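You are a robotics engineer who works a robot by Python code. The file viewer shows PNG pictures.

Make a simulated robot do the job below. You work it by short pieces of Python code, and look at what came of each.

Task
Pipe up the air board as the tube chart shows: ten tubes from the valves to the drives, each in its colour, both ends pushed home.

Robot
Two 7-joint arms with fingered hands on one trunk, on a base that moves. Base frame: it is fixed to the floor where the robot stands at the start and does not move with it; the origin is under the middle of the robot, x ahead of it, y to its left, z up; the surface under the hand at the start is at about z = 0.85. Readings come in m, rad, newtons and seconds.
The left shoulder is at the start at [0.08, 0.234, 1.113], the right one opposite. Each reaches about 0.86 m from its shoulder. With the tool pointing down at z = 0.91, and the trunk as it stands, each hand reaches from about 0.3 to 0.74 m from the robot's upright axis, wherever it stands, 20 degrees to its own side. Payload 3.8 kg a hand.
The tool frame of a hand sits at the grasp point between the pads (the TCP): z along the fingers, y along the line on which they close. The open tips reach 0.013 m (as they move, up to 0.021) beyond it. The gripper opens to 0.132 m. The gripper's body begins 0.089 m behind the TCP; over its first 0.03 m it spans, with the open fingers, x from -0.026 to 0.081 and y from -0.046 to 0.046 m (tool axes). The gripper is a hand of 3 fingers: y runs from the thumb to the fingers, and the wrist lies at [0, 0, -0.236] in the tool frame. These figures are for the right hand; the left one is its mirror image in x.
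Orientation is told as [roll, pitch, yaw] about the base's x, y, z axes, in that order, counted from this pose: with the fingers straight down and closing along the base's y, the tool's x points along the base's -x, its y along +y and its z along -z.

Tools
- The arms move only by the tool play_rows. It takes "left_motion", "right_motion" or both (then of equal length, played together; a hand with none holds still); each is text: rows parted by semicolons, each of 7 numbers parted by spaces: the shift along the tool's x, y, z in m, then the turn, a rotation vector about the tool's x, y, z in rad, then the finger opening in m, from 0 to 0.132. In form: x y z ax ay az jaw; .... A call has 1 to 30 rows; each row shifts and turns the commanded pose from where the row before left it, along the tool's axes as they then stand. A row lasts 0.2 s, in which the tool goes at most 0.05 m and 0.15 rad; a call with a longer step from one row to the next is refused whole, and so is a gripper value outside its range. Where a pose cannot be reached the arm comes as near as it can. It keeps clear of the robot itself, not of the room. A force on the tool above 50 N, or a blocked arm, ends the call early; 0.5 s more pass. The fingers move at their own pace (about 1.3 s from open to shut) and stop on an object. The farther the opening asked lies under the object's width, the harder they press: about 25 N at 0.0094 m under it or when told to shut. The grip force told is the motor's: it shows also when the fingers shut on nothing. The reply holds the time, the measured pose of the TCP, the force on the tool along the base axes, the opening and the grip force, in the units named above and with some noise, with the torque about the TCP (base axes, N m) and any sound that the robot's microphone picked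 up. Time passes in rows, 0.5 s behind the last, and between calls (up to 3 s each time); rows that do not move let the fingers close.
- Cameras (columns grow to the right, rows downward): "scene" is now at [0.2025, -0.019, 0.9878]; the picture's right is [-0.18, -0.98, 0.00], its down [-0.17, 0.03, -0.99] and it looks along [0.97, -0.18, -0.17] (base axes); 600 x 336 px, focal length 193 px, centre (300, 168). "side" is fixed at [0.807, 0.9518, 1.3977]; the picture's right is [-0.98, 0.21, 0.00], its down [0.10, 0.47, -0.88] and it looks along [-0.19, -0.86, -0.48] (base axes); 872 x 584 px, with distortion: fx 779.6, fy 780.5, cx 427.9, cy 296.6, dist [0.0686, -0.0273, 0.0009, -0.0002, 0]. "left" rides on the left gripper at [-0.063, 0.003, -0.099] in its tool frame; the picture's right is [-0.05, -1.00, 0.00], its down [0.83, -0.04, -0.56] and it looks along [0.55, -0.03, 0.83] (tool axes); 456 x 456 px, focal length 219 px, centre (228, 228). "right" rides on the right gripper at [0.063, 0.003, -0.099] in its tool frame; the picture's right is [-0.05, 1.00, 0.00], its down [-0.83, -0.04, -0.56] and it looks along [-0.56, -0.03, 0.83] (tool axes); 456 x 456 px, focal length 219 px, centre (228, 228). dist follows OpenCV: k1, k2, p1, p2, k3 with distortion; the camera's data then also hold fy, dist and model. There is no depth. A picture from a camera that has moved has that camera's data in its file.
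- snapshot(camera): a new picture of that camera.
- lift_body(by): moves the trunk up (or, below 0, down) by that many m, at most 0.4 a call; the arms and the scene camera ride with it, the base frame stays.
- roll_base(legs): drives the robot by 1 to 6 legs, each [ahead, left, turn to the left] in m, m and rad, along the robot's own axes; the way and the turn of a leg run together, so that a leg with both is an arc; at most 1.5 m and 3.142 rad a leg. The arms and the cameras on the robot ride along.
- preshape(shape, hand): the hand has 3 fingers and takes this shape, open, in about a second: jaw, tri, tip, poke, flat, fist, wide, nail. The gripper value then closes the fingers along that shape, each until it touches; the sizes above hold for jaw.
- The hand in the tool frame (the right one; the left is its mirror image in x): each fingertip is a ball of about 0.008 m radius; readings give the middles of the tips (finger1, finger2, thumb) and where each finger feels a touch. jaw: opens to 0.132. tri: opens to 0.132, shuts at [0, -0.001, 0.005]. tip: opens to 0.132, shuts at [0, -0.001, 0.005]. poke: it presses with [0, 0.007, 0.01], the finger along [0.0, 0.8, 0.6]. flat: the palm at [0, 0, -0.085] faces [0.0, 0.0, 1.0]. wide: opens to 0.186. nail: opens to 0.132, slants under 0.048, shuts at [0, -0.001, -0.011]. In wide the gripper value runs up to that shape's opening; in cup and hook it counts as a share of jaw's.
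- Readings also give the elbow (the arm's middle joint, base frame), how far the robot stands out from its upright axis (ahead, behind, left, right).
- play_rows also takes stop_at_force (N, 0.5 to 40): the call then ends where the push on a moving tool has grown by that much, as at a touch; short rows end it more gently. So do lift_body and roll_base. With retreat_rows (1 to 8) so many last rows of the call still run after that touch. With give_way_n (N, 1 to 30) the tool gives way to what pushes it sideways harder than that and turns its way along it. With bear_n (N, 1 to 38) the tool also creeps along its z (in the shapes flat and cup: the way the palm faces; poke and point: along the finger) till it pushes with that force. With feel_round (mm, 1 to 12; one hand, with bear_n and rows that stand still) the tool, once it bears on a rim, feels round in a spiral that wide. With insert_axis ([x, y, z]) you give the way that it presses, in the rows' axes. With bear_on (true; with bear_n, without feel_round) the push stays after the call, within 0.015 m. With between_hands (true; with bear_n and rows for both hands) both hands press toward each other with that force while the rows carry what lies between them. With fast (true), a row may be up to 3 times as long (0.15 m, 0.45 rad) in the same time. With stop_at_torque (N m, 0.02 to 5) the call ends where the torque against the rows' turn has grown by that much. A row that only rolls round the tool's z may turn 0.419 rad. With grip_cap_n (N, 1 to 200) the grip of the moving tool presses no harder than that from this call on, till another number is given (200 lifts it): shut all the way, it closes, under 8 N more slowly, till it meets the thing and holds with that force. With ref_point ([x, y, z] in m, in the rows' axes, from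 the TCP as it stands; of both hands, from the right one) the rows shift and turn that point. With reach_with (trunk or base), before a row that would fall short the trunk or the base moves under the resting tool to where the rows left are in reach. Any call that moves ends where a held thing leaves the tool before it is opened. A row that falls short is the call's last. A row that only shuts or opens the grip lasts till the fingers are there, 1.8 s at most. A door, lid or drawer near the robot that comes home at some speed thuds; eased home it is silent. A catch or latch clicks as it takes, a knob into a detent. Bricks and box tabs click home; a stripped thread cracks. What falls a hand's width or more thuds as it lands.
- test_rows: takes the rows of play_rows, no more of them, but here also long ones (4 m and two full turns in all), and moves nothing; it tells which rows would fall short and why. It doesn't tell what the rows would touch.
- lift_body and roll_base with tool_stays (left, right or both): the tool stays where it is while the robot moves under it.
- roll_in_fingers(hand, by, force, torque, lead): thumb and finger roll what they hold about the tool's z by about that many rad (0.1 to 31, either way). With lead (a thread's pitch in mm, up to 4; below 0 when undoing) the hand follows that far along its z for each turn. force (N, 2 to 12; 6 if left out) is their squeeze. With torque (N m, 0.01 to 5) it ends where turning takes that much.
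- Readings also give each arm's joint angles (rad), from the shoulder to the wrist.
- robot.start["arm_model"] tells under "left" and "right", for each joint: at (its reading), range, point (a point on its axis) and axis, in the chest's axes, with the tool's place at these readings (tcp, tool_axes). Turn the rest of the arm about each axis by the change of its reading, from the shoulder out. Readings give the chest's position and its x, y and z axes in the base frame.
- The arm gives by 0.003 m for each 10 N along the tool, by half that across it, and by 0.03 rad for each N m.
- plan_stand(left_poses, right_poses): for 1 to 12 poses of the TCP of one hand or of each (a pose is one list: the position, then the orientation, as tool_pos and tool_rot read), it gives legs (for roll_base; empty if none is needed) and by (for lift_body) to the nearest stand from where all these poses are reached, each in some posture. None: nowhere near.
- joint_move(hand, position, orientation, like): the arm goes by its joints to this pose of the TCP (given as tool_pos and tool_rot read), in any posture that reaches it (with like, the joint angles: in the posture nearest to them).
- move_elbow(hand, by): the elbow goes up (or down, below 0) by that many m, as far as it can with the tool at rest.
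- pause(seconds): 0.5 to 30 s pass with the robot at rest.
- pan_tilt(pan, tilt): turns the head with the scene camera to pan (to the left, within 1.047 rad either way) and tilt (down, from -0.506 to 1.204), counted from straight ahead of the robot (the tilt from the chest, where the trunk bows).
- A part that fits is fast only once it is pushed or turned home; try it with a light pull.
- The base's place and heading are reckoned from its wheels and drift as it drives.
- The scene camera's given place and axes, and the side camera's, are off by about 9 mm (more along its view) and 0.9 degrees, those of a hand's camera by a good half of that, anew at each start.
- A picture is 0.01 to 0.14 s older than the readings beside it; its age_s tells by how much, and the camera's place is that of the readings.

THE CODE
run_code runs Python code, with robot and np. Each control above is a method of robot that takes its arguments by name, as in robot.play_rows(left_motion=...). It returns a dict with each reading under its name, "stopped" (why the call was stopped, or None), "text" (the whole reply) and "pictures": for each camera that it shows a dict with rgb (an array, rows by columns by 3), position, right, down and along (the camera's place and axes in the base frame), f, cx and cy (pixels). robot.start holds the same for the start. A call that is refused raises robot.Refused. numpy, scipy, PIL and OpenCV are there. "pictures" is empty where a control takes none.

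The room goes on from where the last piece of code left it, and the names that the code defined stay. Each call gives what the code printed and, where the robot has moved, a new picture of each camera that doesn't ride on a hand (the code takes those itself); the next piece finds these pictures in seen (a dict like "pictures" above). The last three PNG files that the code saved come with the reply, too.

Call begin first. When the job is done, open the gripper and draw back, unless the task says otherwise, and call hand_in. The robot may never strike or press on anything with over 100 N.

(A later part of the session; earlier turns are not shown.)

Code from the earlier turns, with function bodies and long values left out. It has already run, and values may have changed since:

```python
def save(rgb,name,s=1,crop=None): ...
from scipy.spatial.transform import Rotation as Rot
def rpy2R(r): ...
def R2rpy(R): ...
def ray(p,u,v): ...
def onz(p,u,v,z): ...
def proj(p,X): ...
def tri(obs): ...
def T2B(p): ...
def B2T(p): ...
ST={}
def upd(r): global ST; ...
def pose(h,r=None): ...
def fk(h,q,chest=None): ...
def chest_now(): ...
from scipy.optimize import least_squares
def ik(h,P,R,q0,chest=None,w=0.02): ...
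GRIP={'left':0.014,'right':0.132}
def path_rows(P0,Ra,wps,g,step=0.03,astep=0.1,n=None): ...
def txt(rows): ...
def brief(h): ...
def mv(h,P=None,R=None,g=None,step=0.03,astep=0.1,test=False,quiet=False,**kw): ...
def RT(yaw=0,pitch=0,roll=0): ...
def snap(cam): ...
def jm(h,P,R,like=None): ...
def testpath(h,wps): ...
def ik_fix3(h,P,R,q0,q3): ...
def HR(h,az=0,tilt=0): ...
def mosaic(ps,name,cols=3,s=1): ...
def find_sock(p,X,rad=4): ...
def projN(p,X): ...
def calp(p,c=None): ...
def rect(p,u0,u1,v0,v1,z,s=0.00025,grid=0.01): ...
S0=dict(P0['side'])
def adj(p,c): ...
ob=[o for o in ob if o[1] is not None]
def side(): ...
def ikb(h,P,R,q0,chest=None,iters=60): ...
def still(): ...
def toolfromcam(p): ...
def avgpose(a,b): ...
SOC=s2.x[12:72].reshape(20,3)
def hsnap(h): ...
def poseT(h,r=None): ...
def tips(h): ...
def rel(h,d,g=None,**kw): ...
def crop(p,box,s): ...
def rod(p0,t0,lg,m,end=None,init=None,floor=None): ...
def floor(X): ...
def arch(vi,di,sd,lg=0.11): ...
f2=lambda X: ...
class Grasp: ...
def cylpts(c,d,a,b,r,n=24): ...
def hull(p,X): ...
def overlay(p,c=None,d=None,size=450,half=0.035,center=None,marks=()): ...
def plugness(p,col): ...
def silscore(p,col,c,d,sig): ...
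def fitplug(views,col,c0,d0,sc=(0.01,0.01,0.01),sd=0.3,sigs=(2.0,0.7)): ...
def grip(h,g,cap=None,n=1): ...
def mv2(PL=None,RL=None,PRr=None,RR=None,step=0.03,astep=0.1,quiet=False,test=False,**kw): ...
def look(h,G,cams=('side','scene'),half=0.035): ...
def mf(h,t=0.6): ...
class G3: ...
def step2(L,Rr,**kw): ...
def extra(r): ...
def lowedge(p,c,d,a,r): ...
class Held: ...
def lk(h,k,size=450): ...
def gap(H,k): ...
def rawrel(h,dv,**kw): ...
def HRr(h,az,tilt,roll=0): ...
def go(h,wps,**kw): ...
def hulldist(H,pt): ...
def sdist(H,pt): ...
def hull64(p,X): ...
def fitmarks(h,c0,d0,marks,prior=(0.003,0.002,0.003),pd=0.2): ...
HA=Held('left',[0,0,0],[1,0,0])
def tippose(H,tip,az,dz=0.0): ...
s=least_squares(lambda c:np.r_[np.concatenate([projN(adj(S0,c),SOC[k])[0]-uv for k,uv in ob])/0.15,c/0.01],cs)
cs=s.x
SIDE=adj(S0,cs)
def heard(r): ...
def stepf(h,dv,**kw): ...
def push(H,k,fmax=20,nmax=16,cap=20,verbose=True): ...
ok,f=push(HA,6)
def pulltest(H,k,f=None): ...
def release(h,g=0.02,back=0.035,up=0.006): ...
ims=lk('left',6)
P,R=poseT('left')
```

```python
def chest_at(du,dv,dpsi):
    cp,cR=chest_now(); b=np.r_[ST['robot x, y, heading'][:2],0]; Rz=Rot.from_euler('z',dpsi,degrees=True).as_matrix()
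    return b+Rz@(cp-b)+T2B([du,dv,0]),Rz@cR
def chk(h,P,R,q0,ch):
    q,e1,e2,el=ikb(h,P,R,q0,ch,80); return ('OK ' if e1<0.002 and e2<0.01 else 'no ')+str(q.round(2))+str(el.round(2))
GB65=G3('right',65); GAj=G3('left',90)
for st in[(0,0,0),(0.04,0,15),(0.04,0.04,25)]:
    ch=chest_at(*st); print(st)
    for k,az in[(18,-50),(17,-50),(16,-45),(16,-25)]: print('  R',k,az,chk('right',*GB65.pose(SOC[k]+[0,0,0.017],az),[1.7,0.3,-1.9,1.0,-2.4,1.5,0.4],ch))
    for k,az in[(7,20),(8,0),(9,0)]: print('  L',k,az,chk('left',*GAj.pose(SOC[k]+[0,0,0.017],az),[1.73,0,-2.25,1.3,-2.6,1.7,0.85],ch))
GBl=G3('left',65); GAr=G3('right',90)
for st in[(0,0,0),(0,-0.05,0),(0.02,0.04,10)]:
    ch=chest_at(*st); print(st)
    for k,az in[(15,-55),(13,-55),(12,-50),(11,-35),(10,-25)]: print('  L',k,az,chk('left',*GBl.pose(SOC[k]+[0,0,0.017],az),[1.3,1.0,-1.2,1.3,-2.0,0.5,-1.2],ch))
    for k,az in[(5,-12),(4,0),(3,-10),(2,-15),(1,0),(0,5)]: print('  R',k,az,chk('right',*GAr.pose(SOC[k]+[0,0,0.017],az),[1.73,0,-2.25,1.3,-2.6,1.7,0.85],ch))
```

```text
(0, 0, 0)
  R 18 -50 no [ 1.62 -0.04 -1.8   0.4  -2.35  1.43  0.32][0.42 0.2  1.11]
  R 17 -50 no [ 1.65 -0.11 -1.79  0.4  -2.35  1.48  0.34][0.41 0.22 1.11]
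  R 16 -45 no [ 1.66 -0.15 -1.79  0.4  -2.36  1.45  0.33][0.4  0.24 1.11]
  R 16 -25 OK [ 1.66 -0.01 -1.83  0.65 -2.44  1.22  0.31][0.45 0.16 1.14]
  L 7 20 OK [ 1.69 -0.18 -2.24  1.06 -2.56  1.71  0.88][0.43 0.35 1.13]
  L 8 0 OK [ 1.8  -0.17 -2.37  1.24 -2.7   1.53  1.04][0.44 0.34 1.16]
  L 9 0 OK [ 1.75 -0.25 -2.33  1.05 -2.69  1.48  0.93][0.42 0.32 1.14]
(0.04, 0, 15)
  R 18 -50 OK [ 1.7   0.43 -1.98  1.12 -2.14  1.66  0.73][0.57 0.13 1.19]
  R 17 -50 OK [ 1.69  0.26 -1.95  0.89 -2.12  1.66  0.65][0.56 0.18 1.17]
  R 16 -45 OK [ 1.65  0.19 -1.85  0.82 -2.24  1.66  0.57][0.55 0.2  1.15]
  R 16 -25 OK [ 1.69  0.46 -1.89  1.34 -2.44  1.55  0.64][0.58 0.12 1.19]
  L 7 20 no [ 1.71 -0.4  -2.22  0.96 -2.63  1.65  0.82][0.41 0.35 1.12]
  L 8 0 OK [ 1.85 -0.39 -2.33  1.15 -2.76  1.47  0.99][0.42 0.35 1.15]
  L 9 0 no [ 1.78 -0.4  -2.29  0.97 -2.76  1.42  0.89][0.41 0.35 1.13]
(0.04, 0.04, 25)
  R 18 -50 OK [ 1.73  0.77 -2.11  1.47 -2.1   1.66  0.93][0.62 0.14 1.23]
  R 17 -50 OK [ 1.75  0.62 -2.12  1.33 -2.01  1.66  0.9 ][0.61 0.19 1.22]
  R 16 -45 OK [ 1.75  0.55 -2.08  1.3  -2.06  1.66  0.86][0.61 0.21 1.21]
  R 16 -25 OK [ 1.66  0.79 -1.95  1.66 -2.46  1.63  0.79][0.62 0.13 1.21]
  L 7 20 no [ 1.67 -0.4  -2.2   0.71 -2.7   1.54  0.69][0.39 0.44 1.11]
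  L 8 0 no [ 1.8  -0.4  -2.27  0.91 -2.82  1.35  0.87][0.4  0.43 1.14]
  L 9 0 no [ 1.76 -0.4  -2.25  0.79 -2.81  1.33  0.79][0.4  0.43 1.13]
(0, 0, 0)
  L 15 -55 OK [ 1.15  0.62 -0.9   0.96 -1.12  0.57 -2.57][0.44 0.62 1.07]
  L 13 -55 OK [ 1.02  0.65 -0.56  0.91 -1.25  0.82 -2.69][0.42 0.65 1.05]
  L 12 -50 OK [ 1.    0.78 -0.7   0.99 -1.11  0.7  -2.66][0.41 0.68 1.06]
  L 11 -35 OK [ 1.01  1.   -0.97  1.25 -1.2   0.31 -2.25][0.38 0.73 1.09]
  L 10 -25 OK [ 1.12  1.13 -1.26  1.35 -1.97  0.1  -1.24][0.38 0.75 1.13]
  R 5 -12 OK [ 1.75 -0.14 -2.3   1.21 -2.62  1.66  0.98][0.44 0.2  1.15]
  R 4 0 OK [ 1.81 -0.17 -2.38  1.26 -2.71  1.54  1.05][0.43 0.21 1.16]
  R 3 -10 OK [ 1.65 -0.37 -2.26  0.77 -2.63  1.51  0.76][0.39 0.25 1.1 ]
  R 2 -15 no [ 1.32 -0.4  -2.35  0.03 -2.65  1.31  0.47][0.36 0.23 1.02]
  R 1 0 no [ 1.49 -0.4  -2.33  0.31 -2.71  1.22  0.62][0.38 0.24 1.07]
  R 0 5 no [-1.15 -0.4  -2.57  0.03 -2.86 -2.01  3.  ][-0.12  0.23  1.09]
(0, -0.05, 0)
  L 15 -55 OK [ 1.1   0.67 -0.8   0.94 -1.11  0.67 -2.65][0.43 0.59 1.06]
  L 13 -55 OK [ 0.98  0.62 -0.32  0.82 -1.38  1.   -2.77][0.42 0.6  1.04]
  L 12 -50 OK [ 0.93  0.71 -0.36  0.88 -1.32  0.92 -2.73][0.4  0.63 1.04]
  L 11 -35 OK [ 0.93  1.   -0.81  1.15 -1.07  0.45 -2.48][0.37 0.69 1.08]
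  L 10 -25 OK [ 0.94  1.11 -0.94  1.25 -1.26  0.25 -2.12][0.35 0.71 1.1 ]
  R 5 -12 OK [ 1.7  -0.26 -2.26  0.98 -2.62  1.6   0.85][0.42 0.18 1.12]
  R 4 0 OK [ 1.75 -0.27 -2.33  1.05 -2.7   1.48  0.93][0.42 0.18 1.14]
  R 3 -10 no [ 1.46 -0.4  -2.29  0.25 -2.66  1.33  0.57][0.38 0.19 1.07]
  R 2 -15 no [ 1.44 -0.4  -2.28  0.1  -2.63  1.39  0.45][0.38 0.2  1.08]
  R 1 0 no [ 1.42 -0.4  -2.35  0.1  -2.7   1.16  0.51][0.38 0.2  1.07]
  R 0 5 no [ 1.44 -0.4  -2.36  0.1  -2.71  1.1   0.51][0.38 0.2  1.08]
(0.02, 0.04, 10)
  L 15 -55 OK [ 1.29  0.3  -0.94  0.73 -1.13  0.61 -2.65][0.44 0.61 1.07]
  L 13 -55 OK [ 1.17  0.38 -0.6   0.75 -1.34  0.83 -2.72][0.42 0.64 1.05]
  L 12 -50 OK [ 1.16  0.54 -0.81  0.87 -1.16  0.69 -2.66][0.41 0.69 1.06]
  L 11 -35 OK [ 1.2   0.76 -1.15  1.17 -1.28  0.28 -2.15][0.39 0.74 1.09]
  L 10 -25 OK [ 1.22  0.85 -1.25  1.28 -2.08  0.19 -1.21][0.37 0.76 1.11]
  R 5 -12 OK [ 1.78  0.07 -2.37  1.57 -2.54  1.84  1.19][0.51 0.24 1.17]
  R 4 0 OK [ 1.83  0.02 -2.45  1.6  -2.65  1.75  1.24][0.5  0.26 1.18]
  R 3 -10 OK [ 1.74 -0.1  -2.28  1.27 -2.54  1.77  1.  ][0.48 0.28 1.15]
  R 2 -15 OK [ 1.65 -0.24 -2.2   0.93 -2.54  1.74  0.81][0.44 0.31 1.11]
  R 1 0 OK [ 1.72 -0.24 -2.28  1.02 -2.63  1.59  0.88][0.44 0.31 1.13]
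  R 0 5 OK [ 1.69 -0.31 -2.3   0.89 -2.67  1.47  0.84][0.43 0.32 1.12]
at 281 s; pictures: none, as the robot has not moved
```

```python
SOC0=SOC.copy()
mv('left',[0.66,0.36,1.08],HR('left',0,35),g=0.10,quiet=True)
r=upd(robot.roll_base(legs=[[0.03,-0.015,0.0],[0,0,0.20]])); print(extra(r),ST['robot x, y, heading'],ST['stands out']); print(brief('left'));print(brief('right'))
# the working frame stays tied to the board: OFF maps reported base frame -> table frame
OFF=[np.eye(3),np.zeros(3)]
def reloc(views,free=None):
    "estimate the drift of the reported frame from sockets seen in calibrated hand views; returns (dx,dy,dpsi)"
    x=np.zeros(3); cen_=SOC.mean(0)
    def mp(x,X): return (X-cen_)@Rot.from_euler('z',x[2]).as_matrix().T+cen_+[x[0],x[1],0]
    for it in range(3):
        ob=[(p,k,find_sock(p,mp(x,SOC[k]))) for p in views for k in range(20) if k not in FILLED]; ob=[o for o in ob if o[2] is not None]
        if len(ob)<3: print('too few sockets',len(ob)); return None
        s=least_squares(lambda x:np.concatenate([(projN(p,mp(x,SOC[k]))[0]-uv) for p,k,uv in ob]),x,loss='soft_l1',f_scale=0.3,x_scale=0.001); x=s.x
    print('reloc',len(ob),x,'rms',s.fun.std().round(2)); return x
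FILLED={6,19}
mv('left',[0.74,0.36,1.06],HR('left',0,38)); upd(robot.pause(seconds=0.5)); v1=hsnap('left')
mv('left',[0.70,0.42,1.05],HR('left',-15,45)); upd(robot.pause(seconds=0.5)); v2=hsnap('left')
for v in([v1],[v2],[v1,v2]): x=reloc(v)
mosaic([v1,v2],'a.png')
```

```text
[] [0.2172, 0.2232, -0.013] [0.547, 0.28, 0.422, 0.555]
left T-pos [0.6616 0.4511 1.0817] z [ 0.561  0.116 -0.82 ] x [-0.803 -0.166 -0.572] F [ 0.2 -0.7 -0.6] w 0.1003 gf 0.1 q [2.171, 0.944, -1.794, 1.958, -1.773, 1.115, -0.014] elbow [0.372 0.661 1.367] stop None
right T-pos [0.6286 0.1349 1.0989] z [ 0.408  0.09  -0.909] x [0.89  0.184 0.418] F [-0.4  0.7 -0.6] w 0.0233 gf 0.0 q [1.908, 1.431, -1.398, 2.244, -1.569, 1.361, -0.323] elbow [ 0.453 -0.174  1.318] stop None
left T-pos [0.7391 0.3594 1.0597] z [ 0.616  0.002 -0.787] x [-0.787  0.002 -0.616] F [0.1 0.2 1.1] w 0.1003 gf 0.1 q [2.093, 0.658, -1.759, 1.623, -1.812, 0.981, -0.202] elbow [0.427 0.595 1.331] stop None
left T-pos [0.6997 0.4198 1.0491] z [ 0.683 -0.182 -0.707] x [-0.682  0.187 -0.707] F [ 0.3  0.2 -0.2] w 0.1003 gf 0.1 q [2.026, 0.993, -1.819, 1.97, -2.107, 0.74, -0.262] elbow [0.374 0.688 1.327] stop None
reloc 14 [-0.0005  0.0021  0.0025] rms 0.14
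reloc 17 [-0.0002  0.0023  0.0033] rms 0.22
reloc 31 [-0.0003  0.0021  0.003 ] rms 0.22
at 287 s; pictures: scene, side, a.png
```

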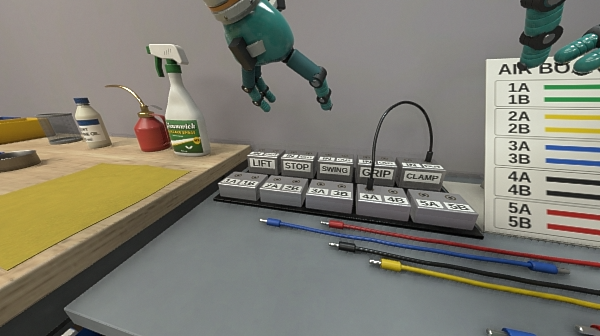

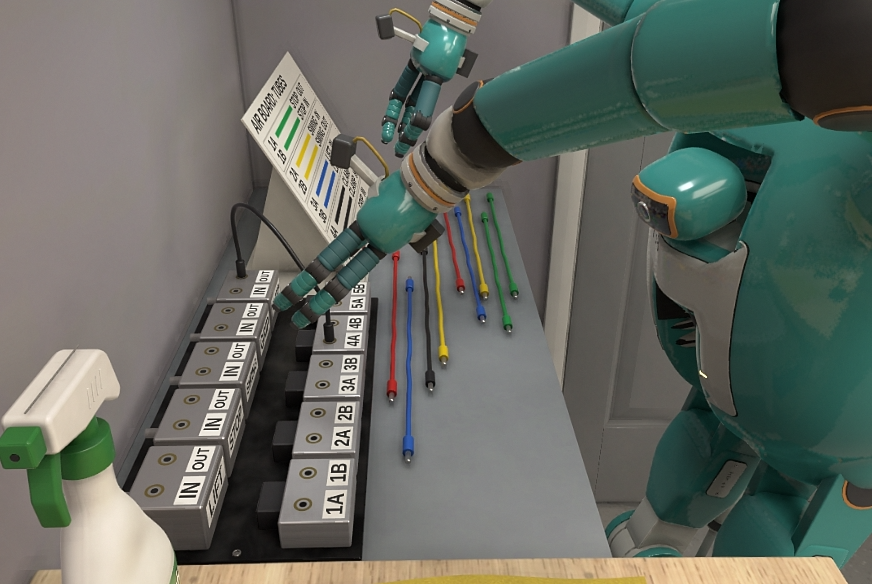

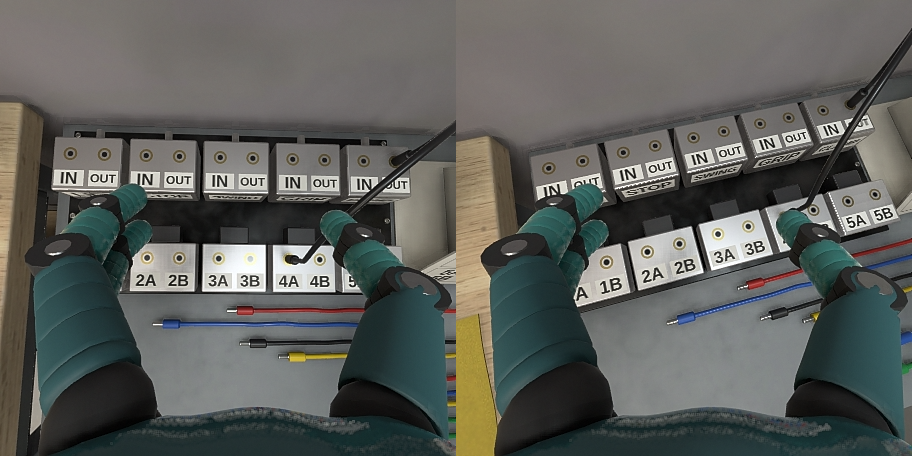

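```python
def apply_drift(x):
    global SOC,SIDE
    cen_=SOC.mean(0); Rz=Rot.from_euler('z',x[2]).as_matrix(); mp=lambda X:(X-cen_)@Rz.T+cen_+[x[0],x[1],0]
    S=dict(SIDE); S['position']=mp(SIDE['position'])
    for k in('right','down','along'): S[k]=Rz@SIDE[k]
    SIDE=S; SOC=mp(SOC)
apply_drift(x)
go('right',[([0.55,0.02,1.12],HR('right',20,25))])
go('left',[([0.58,0.36,1.03],HR('left',-50,10))])
upd(robot.preshape(shape='jaw',hand='left')); grip('left',0.03,200,5)
def hover(h,col,c0,d0,z=0.905,show=True):
    "look at a plug lying on the table; d0: the way its pin points"
    d0=np.array([d0[0],d0[1],0.]);d0/=np.linalg.norm(d0); az=np.degrees(np.arctan2(-d0[1],-d0[0]))
    r=go(h,[(np.r_[np.array(c0[:2])-d0[:2]*0.012,z],HR(h,az,0))])
    if r is None: return None
    upd(robot.pause(seconds=0.5)); p=hsnap(h)
    best=None
    for da in(-0.005,0,0.005):
        for db in(-0.004,0,0.004):
            cc=np.r_[c0[:2],0.856]+d0*da+np.cross(d0,[0,0,1])*db; s=silscore(p,col,cc,d0,2.0)
            if best is None or s>best[0]: best=(s,cc)
    c,d,scs=fitplug([p],col,best[1],d0,sc=(0.01,0.01,0),sd=(0.3,0)); print('plug',c,d,scs)
    if show: mosaic([overlay(p,c,d,500,0.05)],'a.png')
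    return c,d
c,d=hover('left','black',[0.589,0.307],[-0.02,1])
```

```text
right T-pos [0.5493 0.0208 1.1198] z [ 0.397  0.143 -0.906] x [0.851 0.312 0.422] F [-0.9 -0.2  0.4] w 0.0233 gf 0.0 q [1.89, 2.004, -1.3, 2.48, -1.33, 1.316, -0.796] elbow [ 0.298 -0.267  1.3  ] stop None
left T-pos [0.5796 0.3602 1.0302] z [ 0.113 -0.14  -0.984] x [-0.635  0.751 -0.18 ] F [ 0.2 -0.4 -0.1] w 0.1003 gf 0.1 q [2.114, 0.824, -1.74, 1.838, -1.183, 1.056, -1.319] elbow [0.4   0.636 1.351] stop None
  grip left w 0.0302 gf 0.0 touch None tips [[-0.0114, 0.0231, 0.0046], [0.0123, 0.0235, 0.005], [0.0003, -0.0238, 0.0033]]
left T-pos [0.5864 0.2937 0.9049] z [-0.002  0.001 -1.   ] x [-0.012  1.     0.001] F [-0.1  0.6 -0.2] w 0.0302 gf 0.0 q [1.915, 0.417, -1.761, 1.531, -1.295, 1.126, -1.927] elbow [0.462 0.537 1.264] stop None
plug [0.5877 0.3085 0.856 ] [-0.0368  0.9993  0.    ] [0.39]
at 297 s; pictures: scene, side, a.png
```

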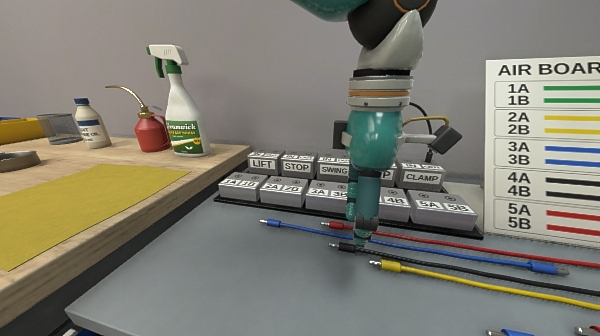

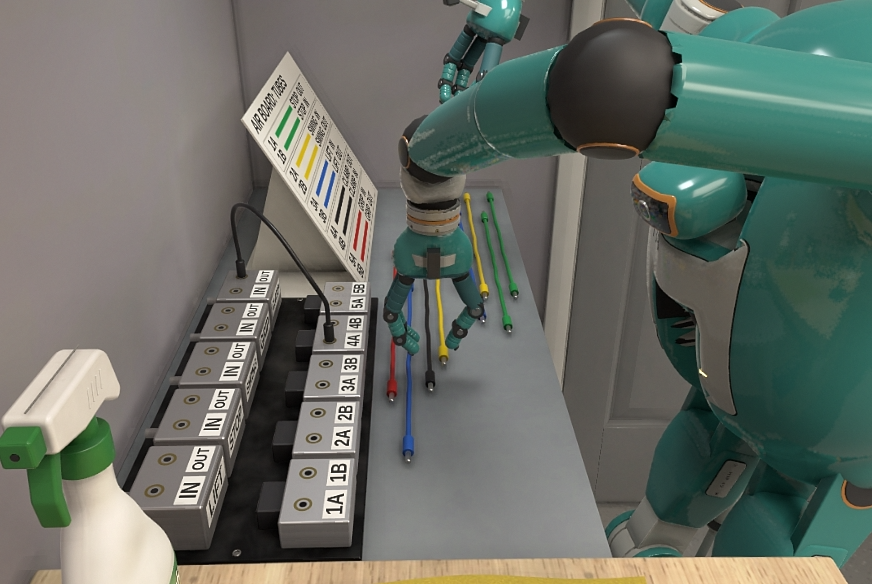

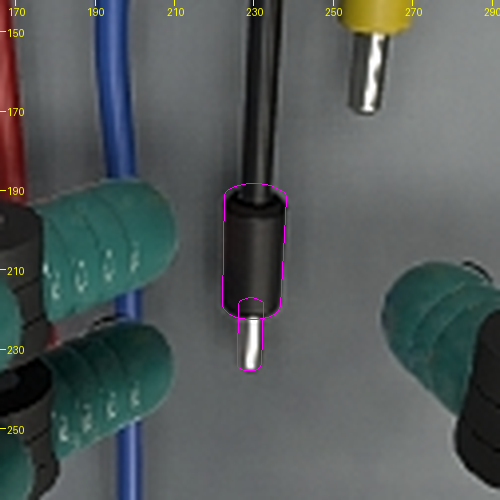

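```python
def pick(h,c,d,s=0.005,shape='jaw',g=0.017,cap=6,tilt=0,roll=0):
    az=np.degrees(np.arctan2(-d[1],-d[0])); R=HR(h,az,-tilt)@Rot.from_euler('x',roll,degrees=True).as_matrix()
    M=np.array([0,-0.001,0.0045 if shape=='jaw' else -0.0105])
    def at(z): return np.r_[c[:2]-d[:2]*s,z]-R@M
    mv(h,at(0.875),R,g=g,step=0.012,quiet=True); mv(h,at(0.866),R,step=0.005,quiet=True)
    P,_=poseT(h); print('  above: err',(P-at(0.866))[:2])
    r=mv(h,at(0.853),R,step=0.0012,stop_at_force=2.5,quiet=True); print('  down',r['stopped'] is not None,'tips z',tips(h)[:,2],r.get(h+'_touch'))
    GRIP[h]=0
    r=upd(robot.play_rows(**{h+'_motion':'0 0 0 0 0 0 0; 0 0 0 0 0 0 0'},grip_cap_n=cap,bear_n=3)); print('  shut',r[h+'_grip_width'],r[h+'_grasp_force'],r.get(h+'_touch'),tips(h)[:,2])
    p1=hsnap(h)
    r=rel(h,[0,0,0.015],step=0.005,quiet=True); print('  lifted',r[h+'_grip_width'],r[h+'_grasp_force'],r.get(h+'_touch'))
    p2=hsnap(h)
    return [crop(p1,(170,170,300,290),3.5),crop(p2,(170,170,300,290),3.5)]
mosaic(pick('left',c,d),'a.png')
```

```text
above: err [0.0012 0.0002]
  down True tips z [0.8609 0.8614 0.8619] None
  shut 0.0045 6.1 [[-0.0062, 0.0024, 0.0068], [0.0112, 0.0035, 0.0079], [-0.0003, -0.0064, 0.0072]] [0.8603 0.861  0.8617]
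  lifted 0.0055 4.1 [[-0.0061, 0.0026, 0.0076], [0.0113, 0.0037, 0.0073], [-0.0001, -0.0069, 0.007]]
at 304 s; pictures: scene, side, a.png
```

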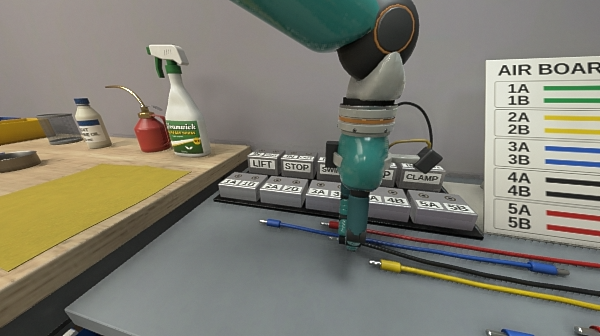

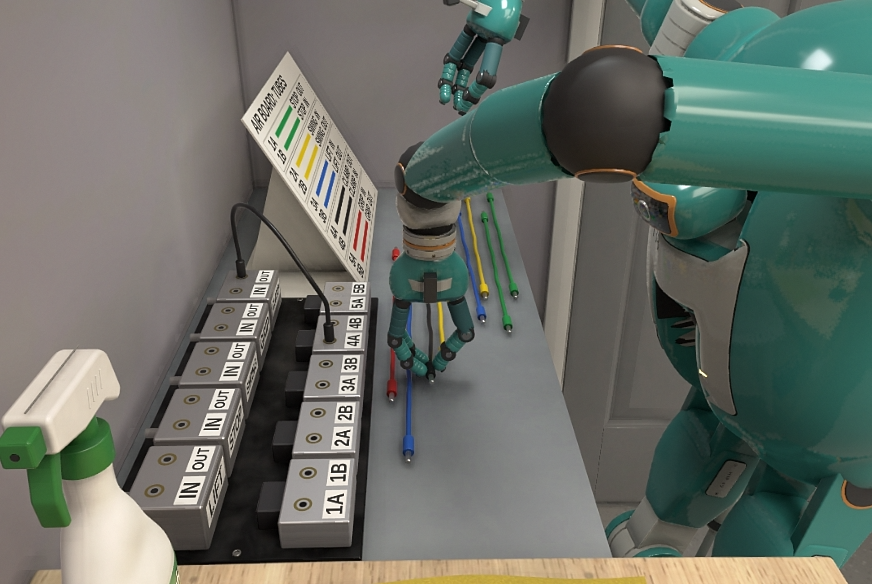

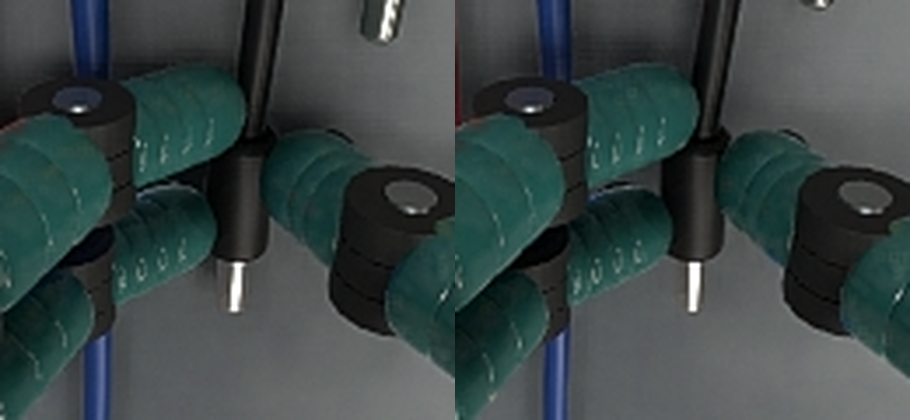

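```python
ims=[crop(hsnap('left'),(190,180,280,280),4)]
for i in range(2):
    r=upd(robot.pause(seconds=12)); print(r['left_grip_width'],r['left_grasp_force'],r.get('left_touch')); ims.append(crop(hsnap('left'),(190,180,280,280),4))
mosaic(ims,'a.png')
```

```text
0.0055 4.6 [[-0.0055, 0.0031, 0.0078], [0.0104, 0.0038, 0.0073], [-0.0002, -0.0073, 0.0067]]
0.0055 4.0 [[-0.006, 0.0031, 0.0079], [0.0111, 0.0037, 0.0067], [-0.0008, -0.0076, 0.0074]]
at 328 s; pictures: scene, side, a.png
```

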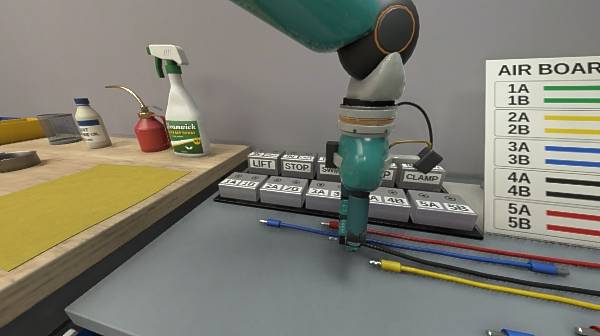

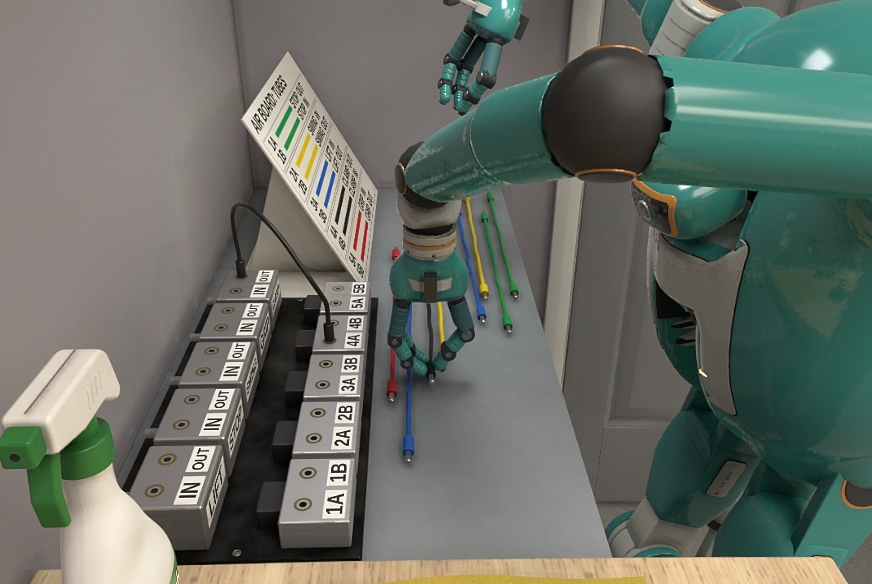

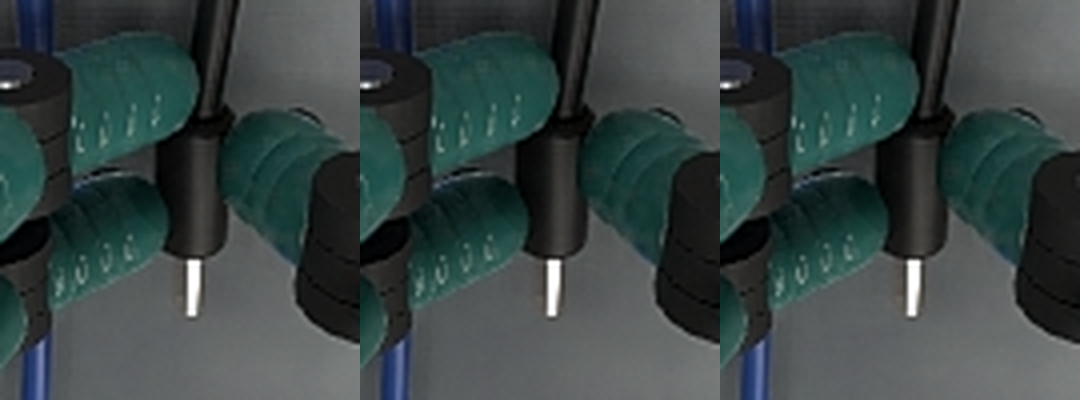

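```python
r=go('left',[([0.585,0.31,0.98],HR('left',-88,10)),([0.57,0.38,1.10],HR('left',-85,35)),([0.55,0.46,1.185],HR('left',-78,55))],grip_cap_n=7)
print(ST.get('left_touch'))
GB=G3('right',75)
grip('right',0.036,200,1)
r=go('right',[([0.56,0.14,1.05],HR('right',55,55)),GB.pose([0.555,0.20,0.975],60)])
upd(robot.pause(seconds=1)); pr=hsnap('right'); ps=side()
mosaic([crop(pr,(0,0,456,456),1.5)],'a.png')
```

```text
! ['heard: thud', 'stopped in row 7 (left hand): the held thing left the tool; the commanded pose is now the measured one']
left T-pos [0.5839 0.3224 1.0064] z [ 0.013 -0.26  -0.965] x [-0.045  0.964 -0.26 ] F [-0.2 -0.  -0.6] w 0.0 gf 4.4 q [1.915, 0.756, -1.578, 1.724, -1.171, 1.098, -2.026] elbow [0.425 0.631 1.294] stop stopped in row 7 (left hand): the held thing left the tool; the commanded pose is now the measured one
None
  grip right w 0.0366 gf 0.0 touch None tips [[0.012, 0.0259, 0.0053], [-0.0121, 0.0261, 0.0046], [0.0002, -0.0269, 0.0041]]
TEST: right hand would fall short: row 1, 2, 3 (row 1: joint 2, 4 at its end (1 is at the shoulder); short by 0.029 m and 0.175 rad; another posture of the arm reaches the last pose; with reach_with the robot looks for a place from which the rows are in reach)
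right fingertips at the last pose, as now bent (base frame): [[0.606, 0.067, 0.987], [0.602, 0.063, 0.964], [0.564, 0.1, 0.976]]
at 331 s; pictures: scene, side, a.png
```

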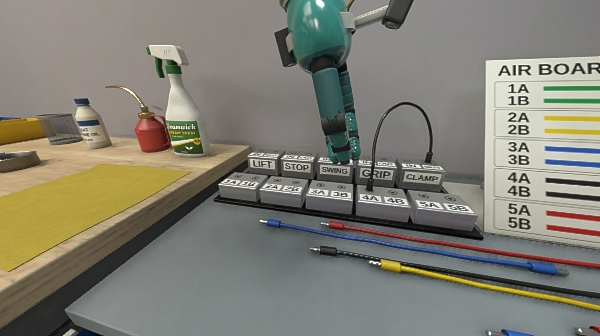

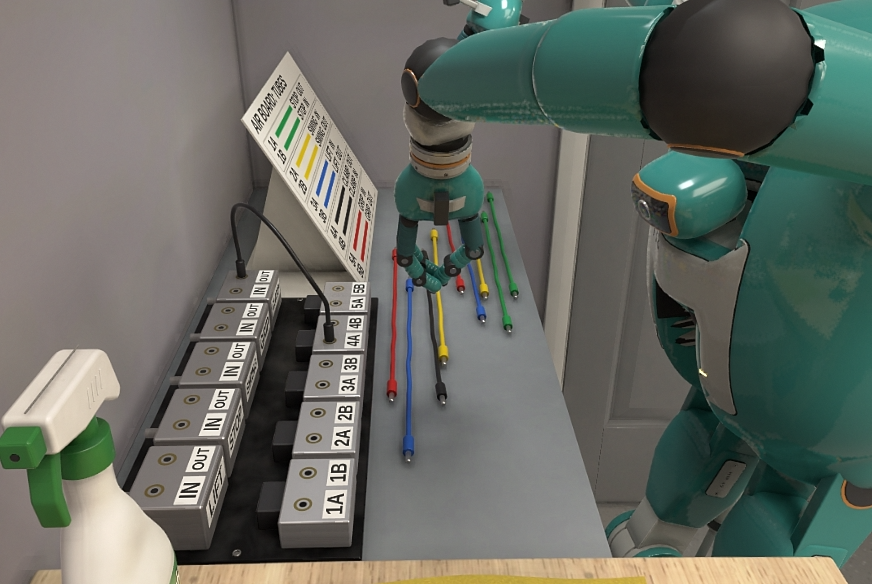

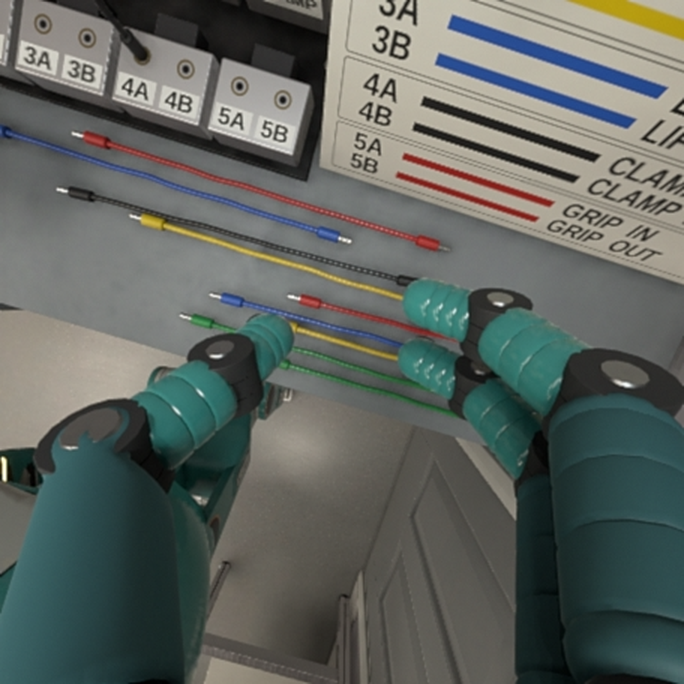

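```python
go('right',[([0.63,0.08,1.13],HR('right',25,25))])
upd(robot.preshape(shape='nail',hand='left')); grip('left',0.026,200,5)
ps=side(); c0=onz(ps,441.5,390,0.856); print(c0)
c,d=hover('left','black',c0,[-0.05,1],z=0.895)
```

```text
right T-pos [0.6307 0.0818 1.1302] z [ 0.383  0.177 -0.907] x [0.822 0.383 0.422] F [-0.3 -0.1 -0.3] w 0.0371 gf 0.1 q [1.836, 1.653, -1.293, 2.204, -1.415, 1.318, -0.81] elbow [ 0.399 -0.224  1.31 ] stop None
  grip left w 0.0262 gf 0.1 touch None tips [[-0.012, 0.0212, -0.0113], [0.0112, 0.0206, -0.0112], [0.0003, -0.0219, -0.0121]]
[0.5746 0.3306 0.856 ]
left T-pos [0.5747 0.3195 0.8956] z [ 0.003 -0.004 -1.   ] x [-0.049  0.999 -0.004] F [-0.5  0.8  0.2] w 0.0262 gf 0.1 q [1.883, 0.49, -1.77, 1.625, -1.353, 1.101, -1.862] elbow [0.457 0.563 1.26 ] stop None
plug [0.5747 0.3339 0.856 ] [-0.0893  0.996   0.    ] [0.4]
at 338 s; pictures: scene, side, a.png
```

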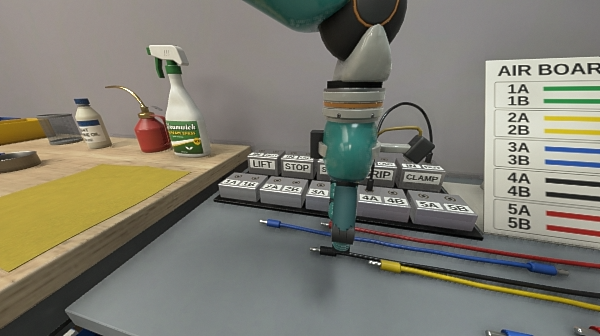

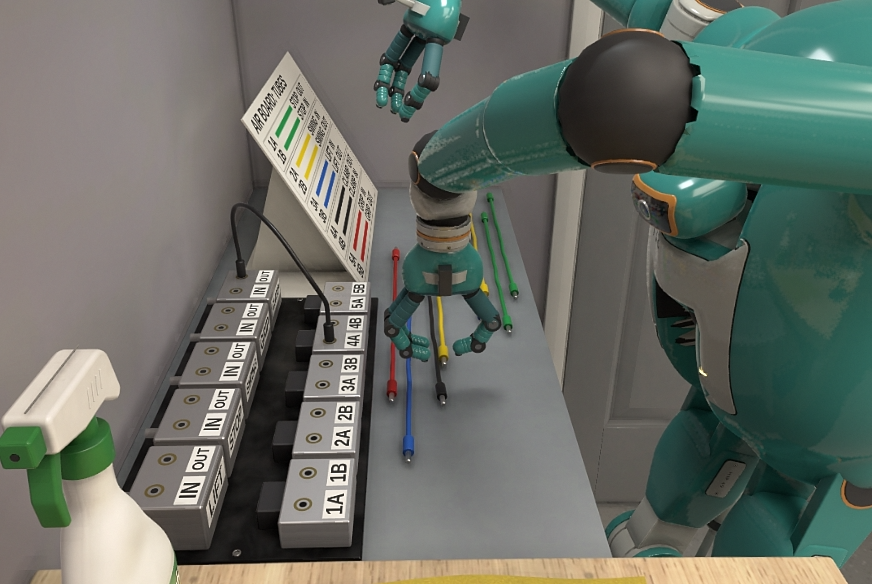

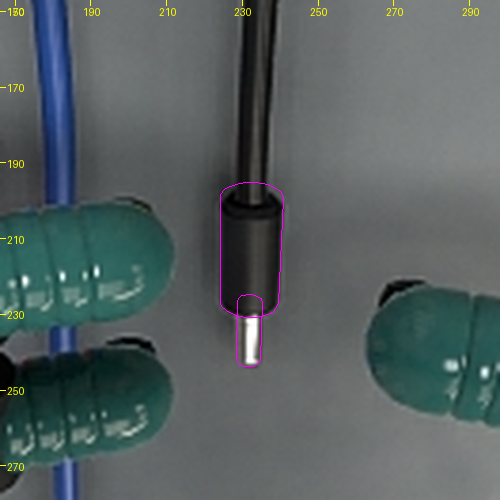

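```python
def pick(h,c,d,s=0.005,shape='nail',g=0.018,cap=6,off=0.0,roll=0,zmax=0.8615,lift=0.015):
    az=np.degrees(np.arctan2(-d[1],-d[0])); R=HR(h,az,0)@Rot.from_euler('x',roll,degrees=True).as_matrix()
    M=np.array([0,-0.001+off,0.0045 if shape=='jaw' else -0.0105])
    def at(z): return np.r_[c[:2]-d[:2]*s,z]-R@M
    mv(h,at(0.878),R,g=g,step=0.012,quiet=True); mv(h,at(0.868),R,step=0.005,quiet=True)
    P,_=poseT(h); print('  above: err',(P-at(0.868))[:2])
    r=mv(h,at(0.851),R,step=0.0012,stop_at_force=3,quiet=True); tz=tips(h)[:,2]; print('  down',r['stopped'] is not None,'tips z',tz,r.get(h+'_touch'))
    if tz[:2].mean()>zmax: print('  too high, not shut'); return [crop(hsnap(h),(130,150,340,310),3)]
    GRIP[h]=0
    r=upd(robot.play_rows(**{h+'_motion':'0 0 0 0 0 0 0; 0 0 0 0 0 0 0'},grip_cap_n=cap,bear_n=3)); print('  shut',r[h+'_grip_width'],r[h+'_grasp_force'],r.get(h+'_touch'),tips(h)[:,2])
    p1=hsnap(h)
    r=rel(h,[0,0,lift],step=0.005,quiet=True); print('  lifted',r[h+'_grip_width'],r[h+'_grasp_force'],r.get(h+'_touch'))
    p2=hsnap(h)
    return [crop(p1,(170,180,300,300),3.5),crop(p2,(170,180,300,300),3.5)]
mosaic(pick('left',c,d,off=0.0015),'a.png')
```

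```text
above: err [-0.0018  0.0008]
  down True tips z [0.8581 0.8586 0.8593] None
  shut 0.0066 6.0 [None, [0.0122, 0.005, -0.0102], [-0.0005, -0.008, -0.008]] [0.8581 0.8588 0.8599]
  lifted 0.0058 5.6 [None, [0.0113, 0.0052, -0.0101], [0.0002, -0.0065, -0.0102]]
at 345 s; pictures: scene, side, a.png
```

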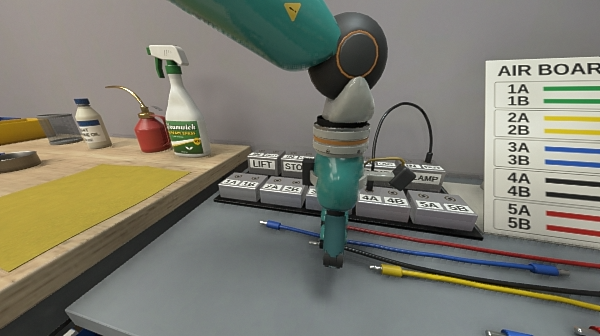

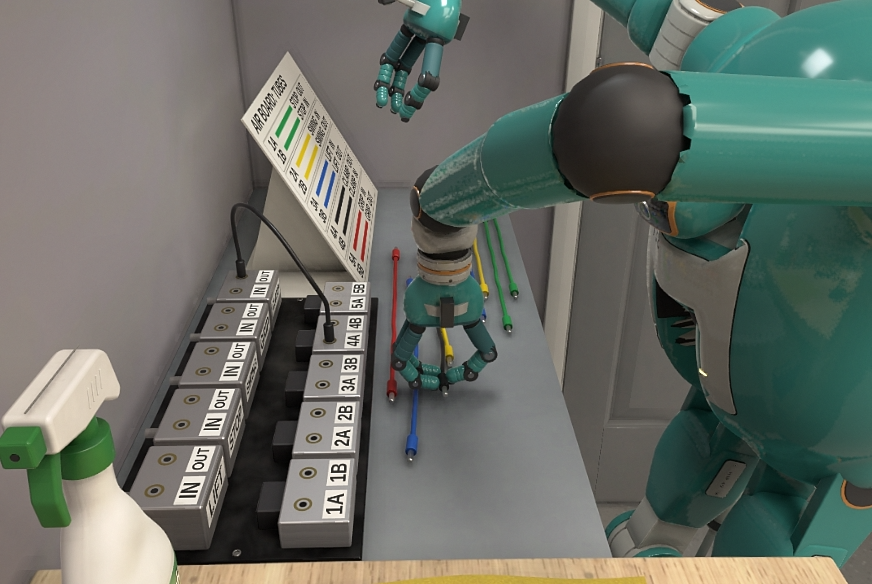

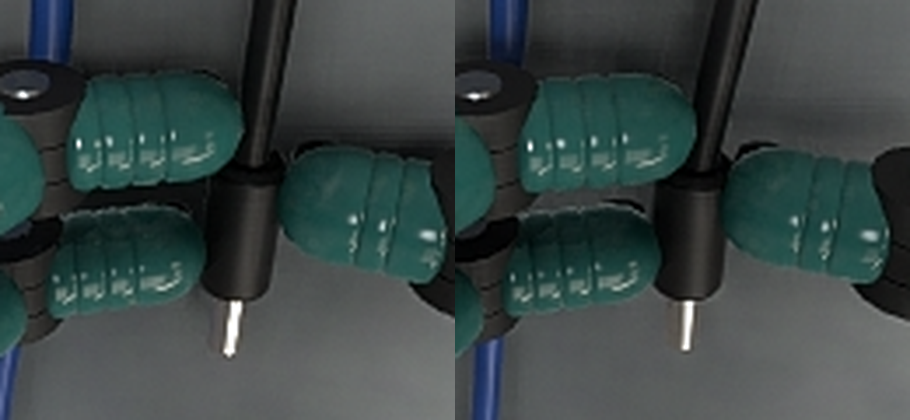

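```python
grip('left',0,16,6)
mosaic([crop(hsnap('left'),(170,180,300,300),4)],'a.png')
```

```text
grip left w 0.0033 gf 16.0 touch [[-0.0048, 0.0046, -0.0104], [0.0104, 0.0052, -0.01], [0.0004, -0.0051, -0.0095]] tips [[-0.0125, 0.0062, -0.0111], [0.0126, 0.011, -0.0107], [0.0003, -0.0103, -0.0125]]
at 348 s; pictures: scene, side, a.png
```

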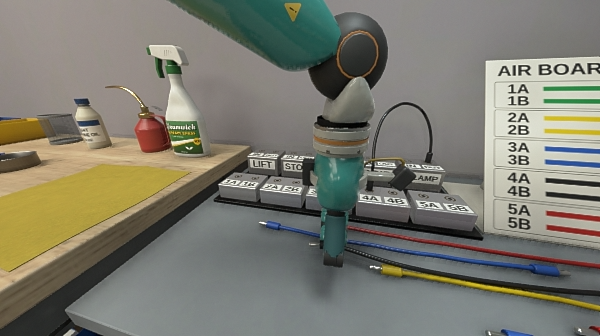

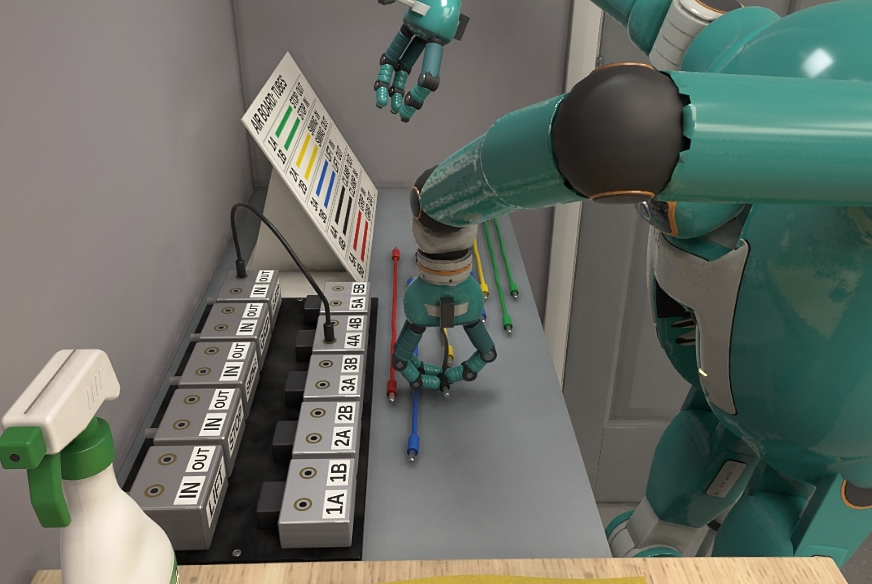

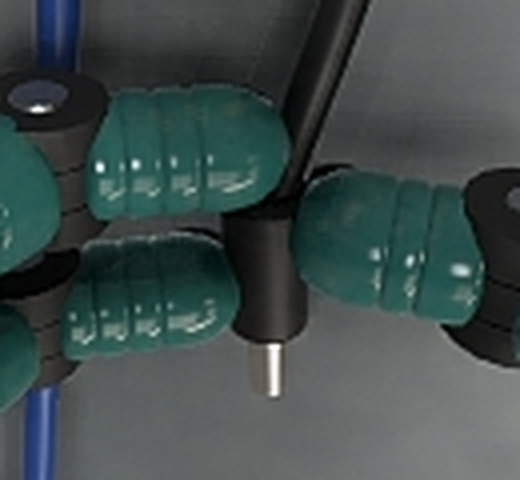

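```python
grip('left',0,6,2)
rel('left',[0,0,-0.0135],step=0.004,quiet=True); grip('left',0.018,None,2); rel('left',[0,0,0.02],step=0.01,quiet=True)
c,d=hover('left','black',c,d,z=0.89,show=False)
ims=pick('left',c,d,s=0.003,off=0.001)
grip('left',0,14,6)
mosaic(ims+[crop(hsnap('left'),(170,180,300,300),3.5)],'a.png')
```

```text
grip left w 0.0031 gf 6.5 touch [[-0.0049, 0.0052, -0.0103], [0.011, 0.0044, -0.0093], [-0.0001, -0.0058, -0.011]] tips [[-0.0122, 0.0073, -0.0096], [0.0118, 0.0106, -0.0106], [0.0, -0.0117, -0.0122]]
  grip left w 0.0179 gf 0.1 touch None tips [[-0.0118, 0.016, -0.0112], [0.0116, 0.0173, -0.0113], [-0.0007, -0.0187, -0.0124]]
left T-pos [0.5755 0.3231 0.8904] z [ 0.004 -0.003 -1.   ] x [-0.092  0.996 -0.003] F [ 0.  -0.2  0.3] w 0.0179 gf 0.0 q [1.864, 0.499, -1.763, 1.63, -1.374, 1.105, -1.819] elbow [0.457 0.568 1.255] stop None
plug [0.5721 0.3338 0.856 ] [-0.0891  0.996   0.    ] [0.28]
  above: err [-0.0002  0.001 ]
  down True tips z [0.8576 0.8576 0.858 ] None
  shut 0.0081 6.2 [[-0.007, 0.0053, -0.0086], [0.0109, 0.0051, -0.009], [0.0003, -0.0059, -0.009]] [0.8591 0.8592 0.8593]
  lifted 0.0075 5.8 [[-0.0067, 0.0065, -0.0094], [0.0106, 0.0045, -0.009], [0.0012, -0.0066, -0.0086]]
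  grip left w 0.0059 gf 14.0 touch [[-0.0074, 0.005, -0.0067], [0.011, 0.004, -0.0085], [0.0005, -0.0064, -0.0099]] tips [[-0.0125, 0.01, -0.011], [0.0128, 0.0104, -0.0113], [0.0, -0.0124, -0.0126]]
at 362 s; pictures: scene, side, a.png
```

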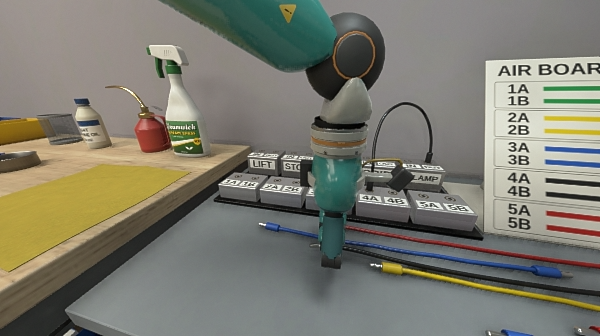

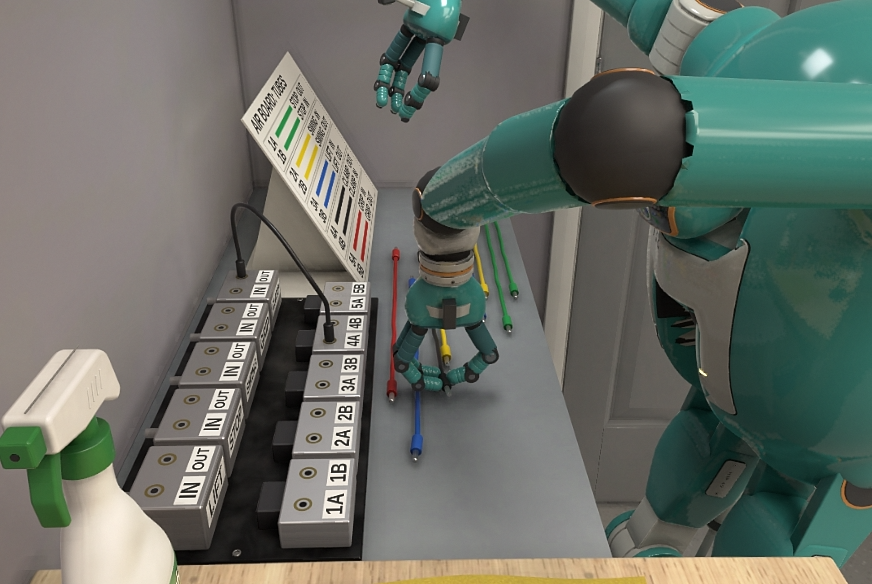

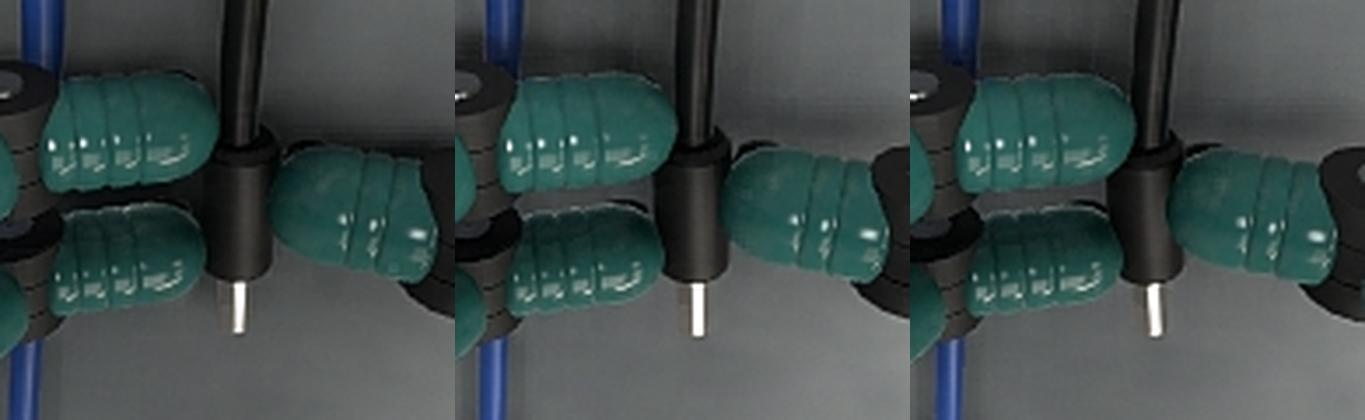

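```python
for wp in[([0.575,0.33,0.94],HR('left',-86,0)),([0.58,0.36,1.04],HR('left',-85,5)),([0.58,0.44,1.13],HR('left',-82,30)),([0.57,0.50,1.19],HR('left',-76,50))]:
    r=go('left',[wp],step=0.02); print(ST.get('left_touch'))
    if r is None or r['stopped']: break
upd(robot.pause(seconds=1))
```

```text
left T-pos [0.5757 0.3313 0.9405] z [ 0.001 -0.005 -1.   ] x [-0.073  0.997 -0.005] F [-0.  -0.4  0. ] w 0.0059 gf 13.7 q [1.916, 0.572, -1.693, 1.667, -1.314, 1.192, -1.864] elbow [0.448 0.582 1.277] stop None
[[-0.0067, 0.0046, -0.0064], [0.0112, 0.0051, -0.0096], [0.0012, -0.0063, -0.0101]]
left T-pos [0.5797 0.3603 1.041 ] z [ 0.006 -0.086 -0.996] x [-0.084  0.993 -0.086] F [-0.8 -0.6 -0.5] w 0.0059 gf 14.1 q [1.998, 0.763, -1.574, 1.698, -1.164, 1.302, -1.979] elbow [0.417 0.629 1.324] stop None
[[-0.0074, 0.0056, -0.0066], [0.0111, 0.0048, -0.0092], [0.0014, -0.0055, -0.0098]]
left T-pos [0.5815 0.4404 1.13  ] z [ 0.069 -0.498 -0.864] x [-0.125  0.855 -0.503] F [-0.3 -0.1 -0.3] w 0.0058 gf 14.1 q [1.852, 1.194, -1.367, 1.747, -0.895, 1.223, -2.285] elbow [0.331 0.741 1.304] stop None
[[-0.0065, 0.0052, -0.0074], [0.0105, 0.0045, -0.0097], [0.0014, -0.0059, -0.01]]
left T-pos [0.5705 0.4981 1.1898] z [ 0.186 -0.74  -0.646] x [-0.155  0.628 -0.763] F [-0.1 -0.4 -0.7] w 0.0058 gf 14.1 q [1.705, 1.463, -1.234, 1.752, -0.602, 1.141, -2.496] elbow [0.258 0.792 1.292] stop None
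[[-0.0061, 0.0046, -0.007], [0.0113, 0.0051, -0.0104], [0.0005, -0.0057, -0.0101]]
at 369 s; pictures: scene, side
```

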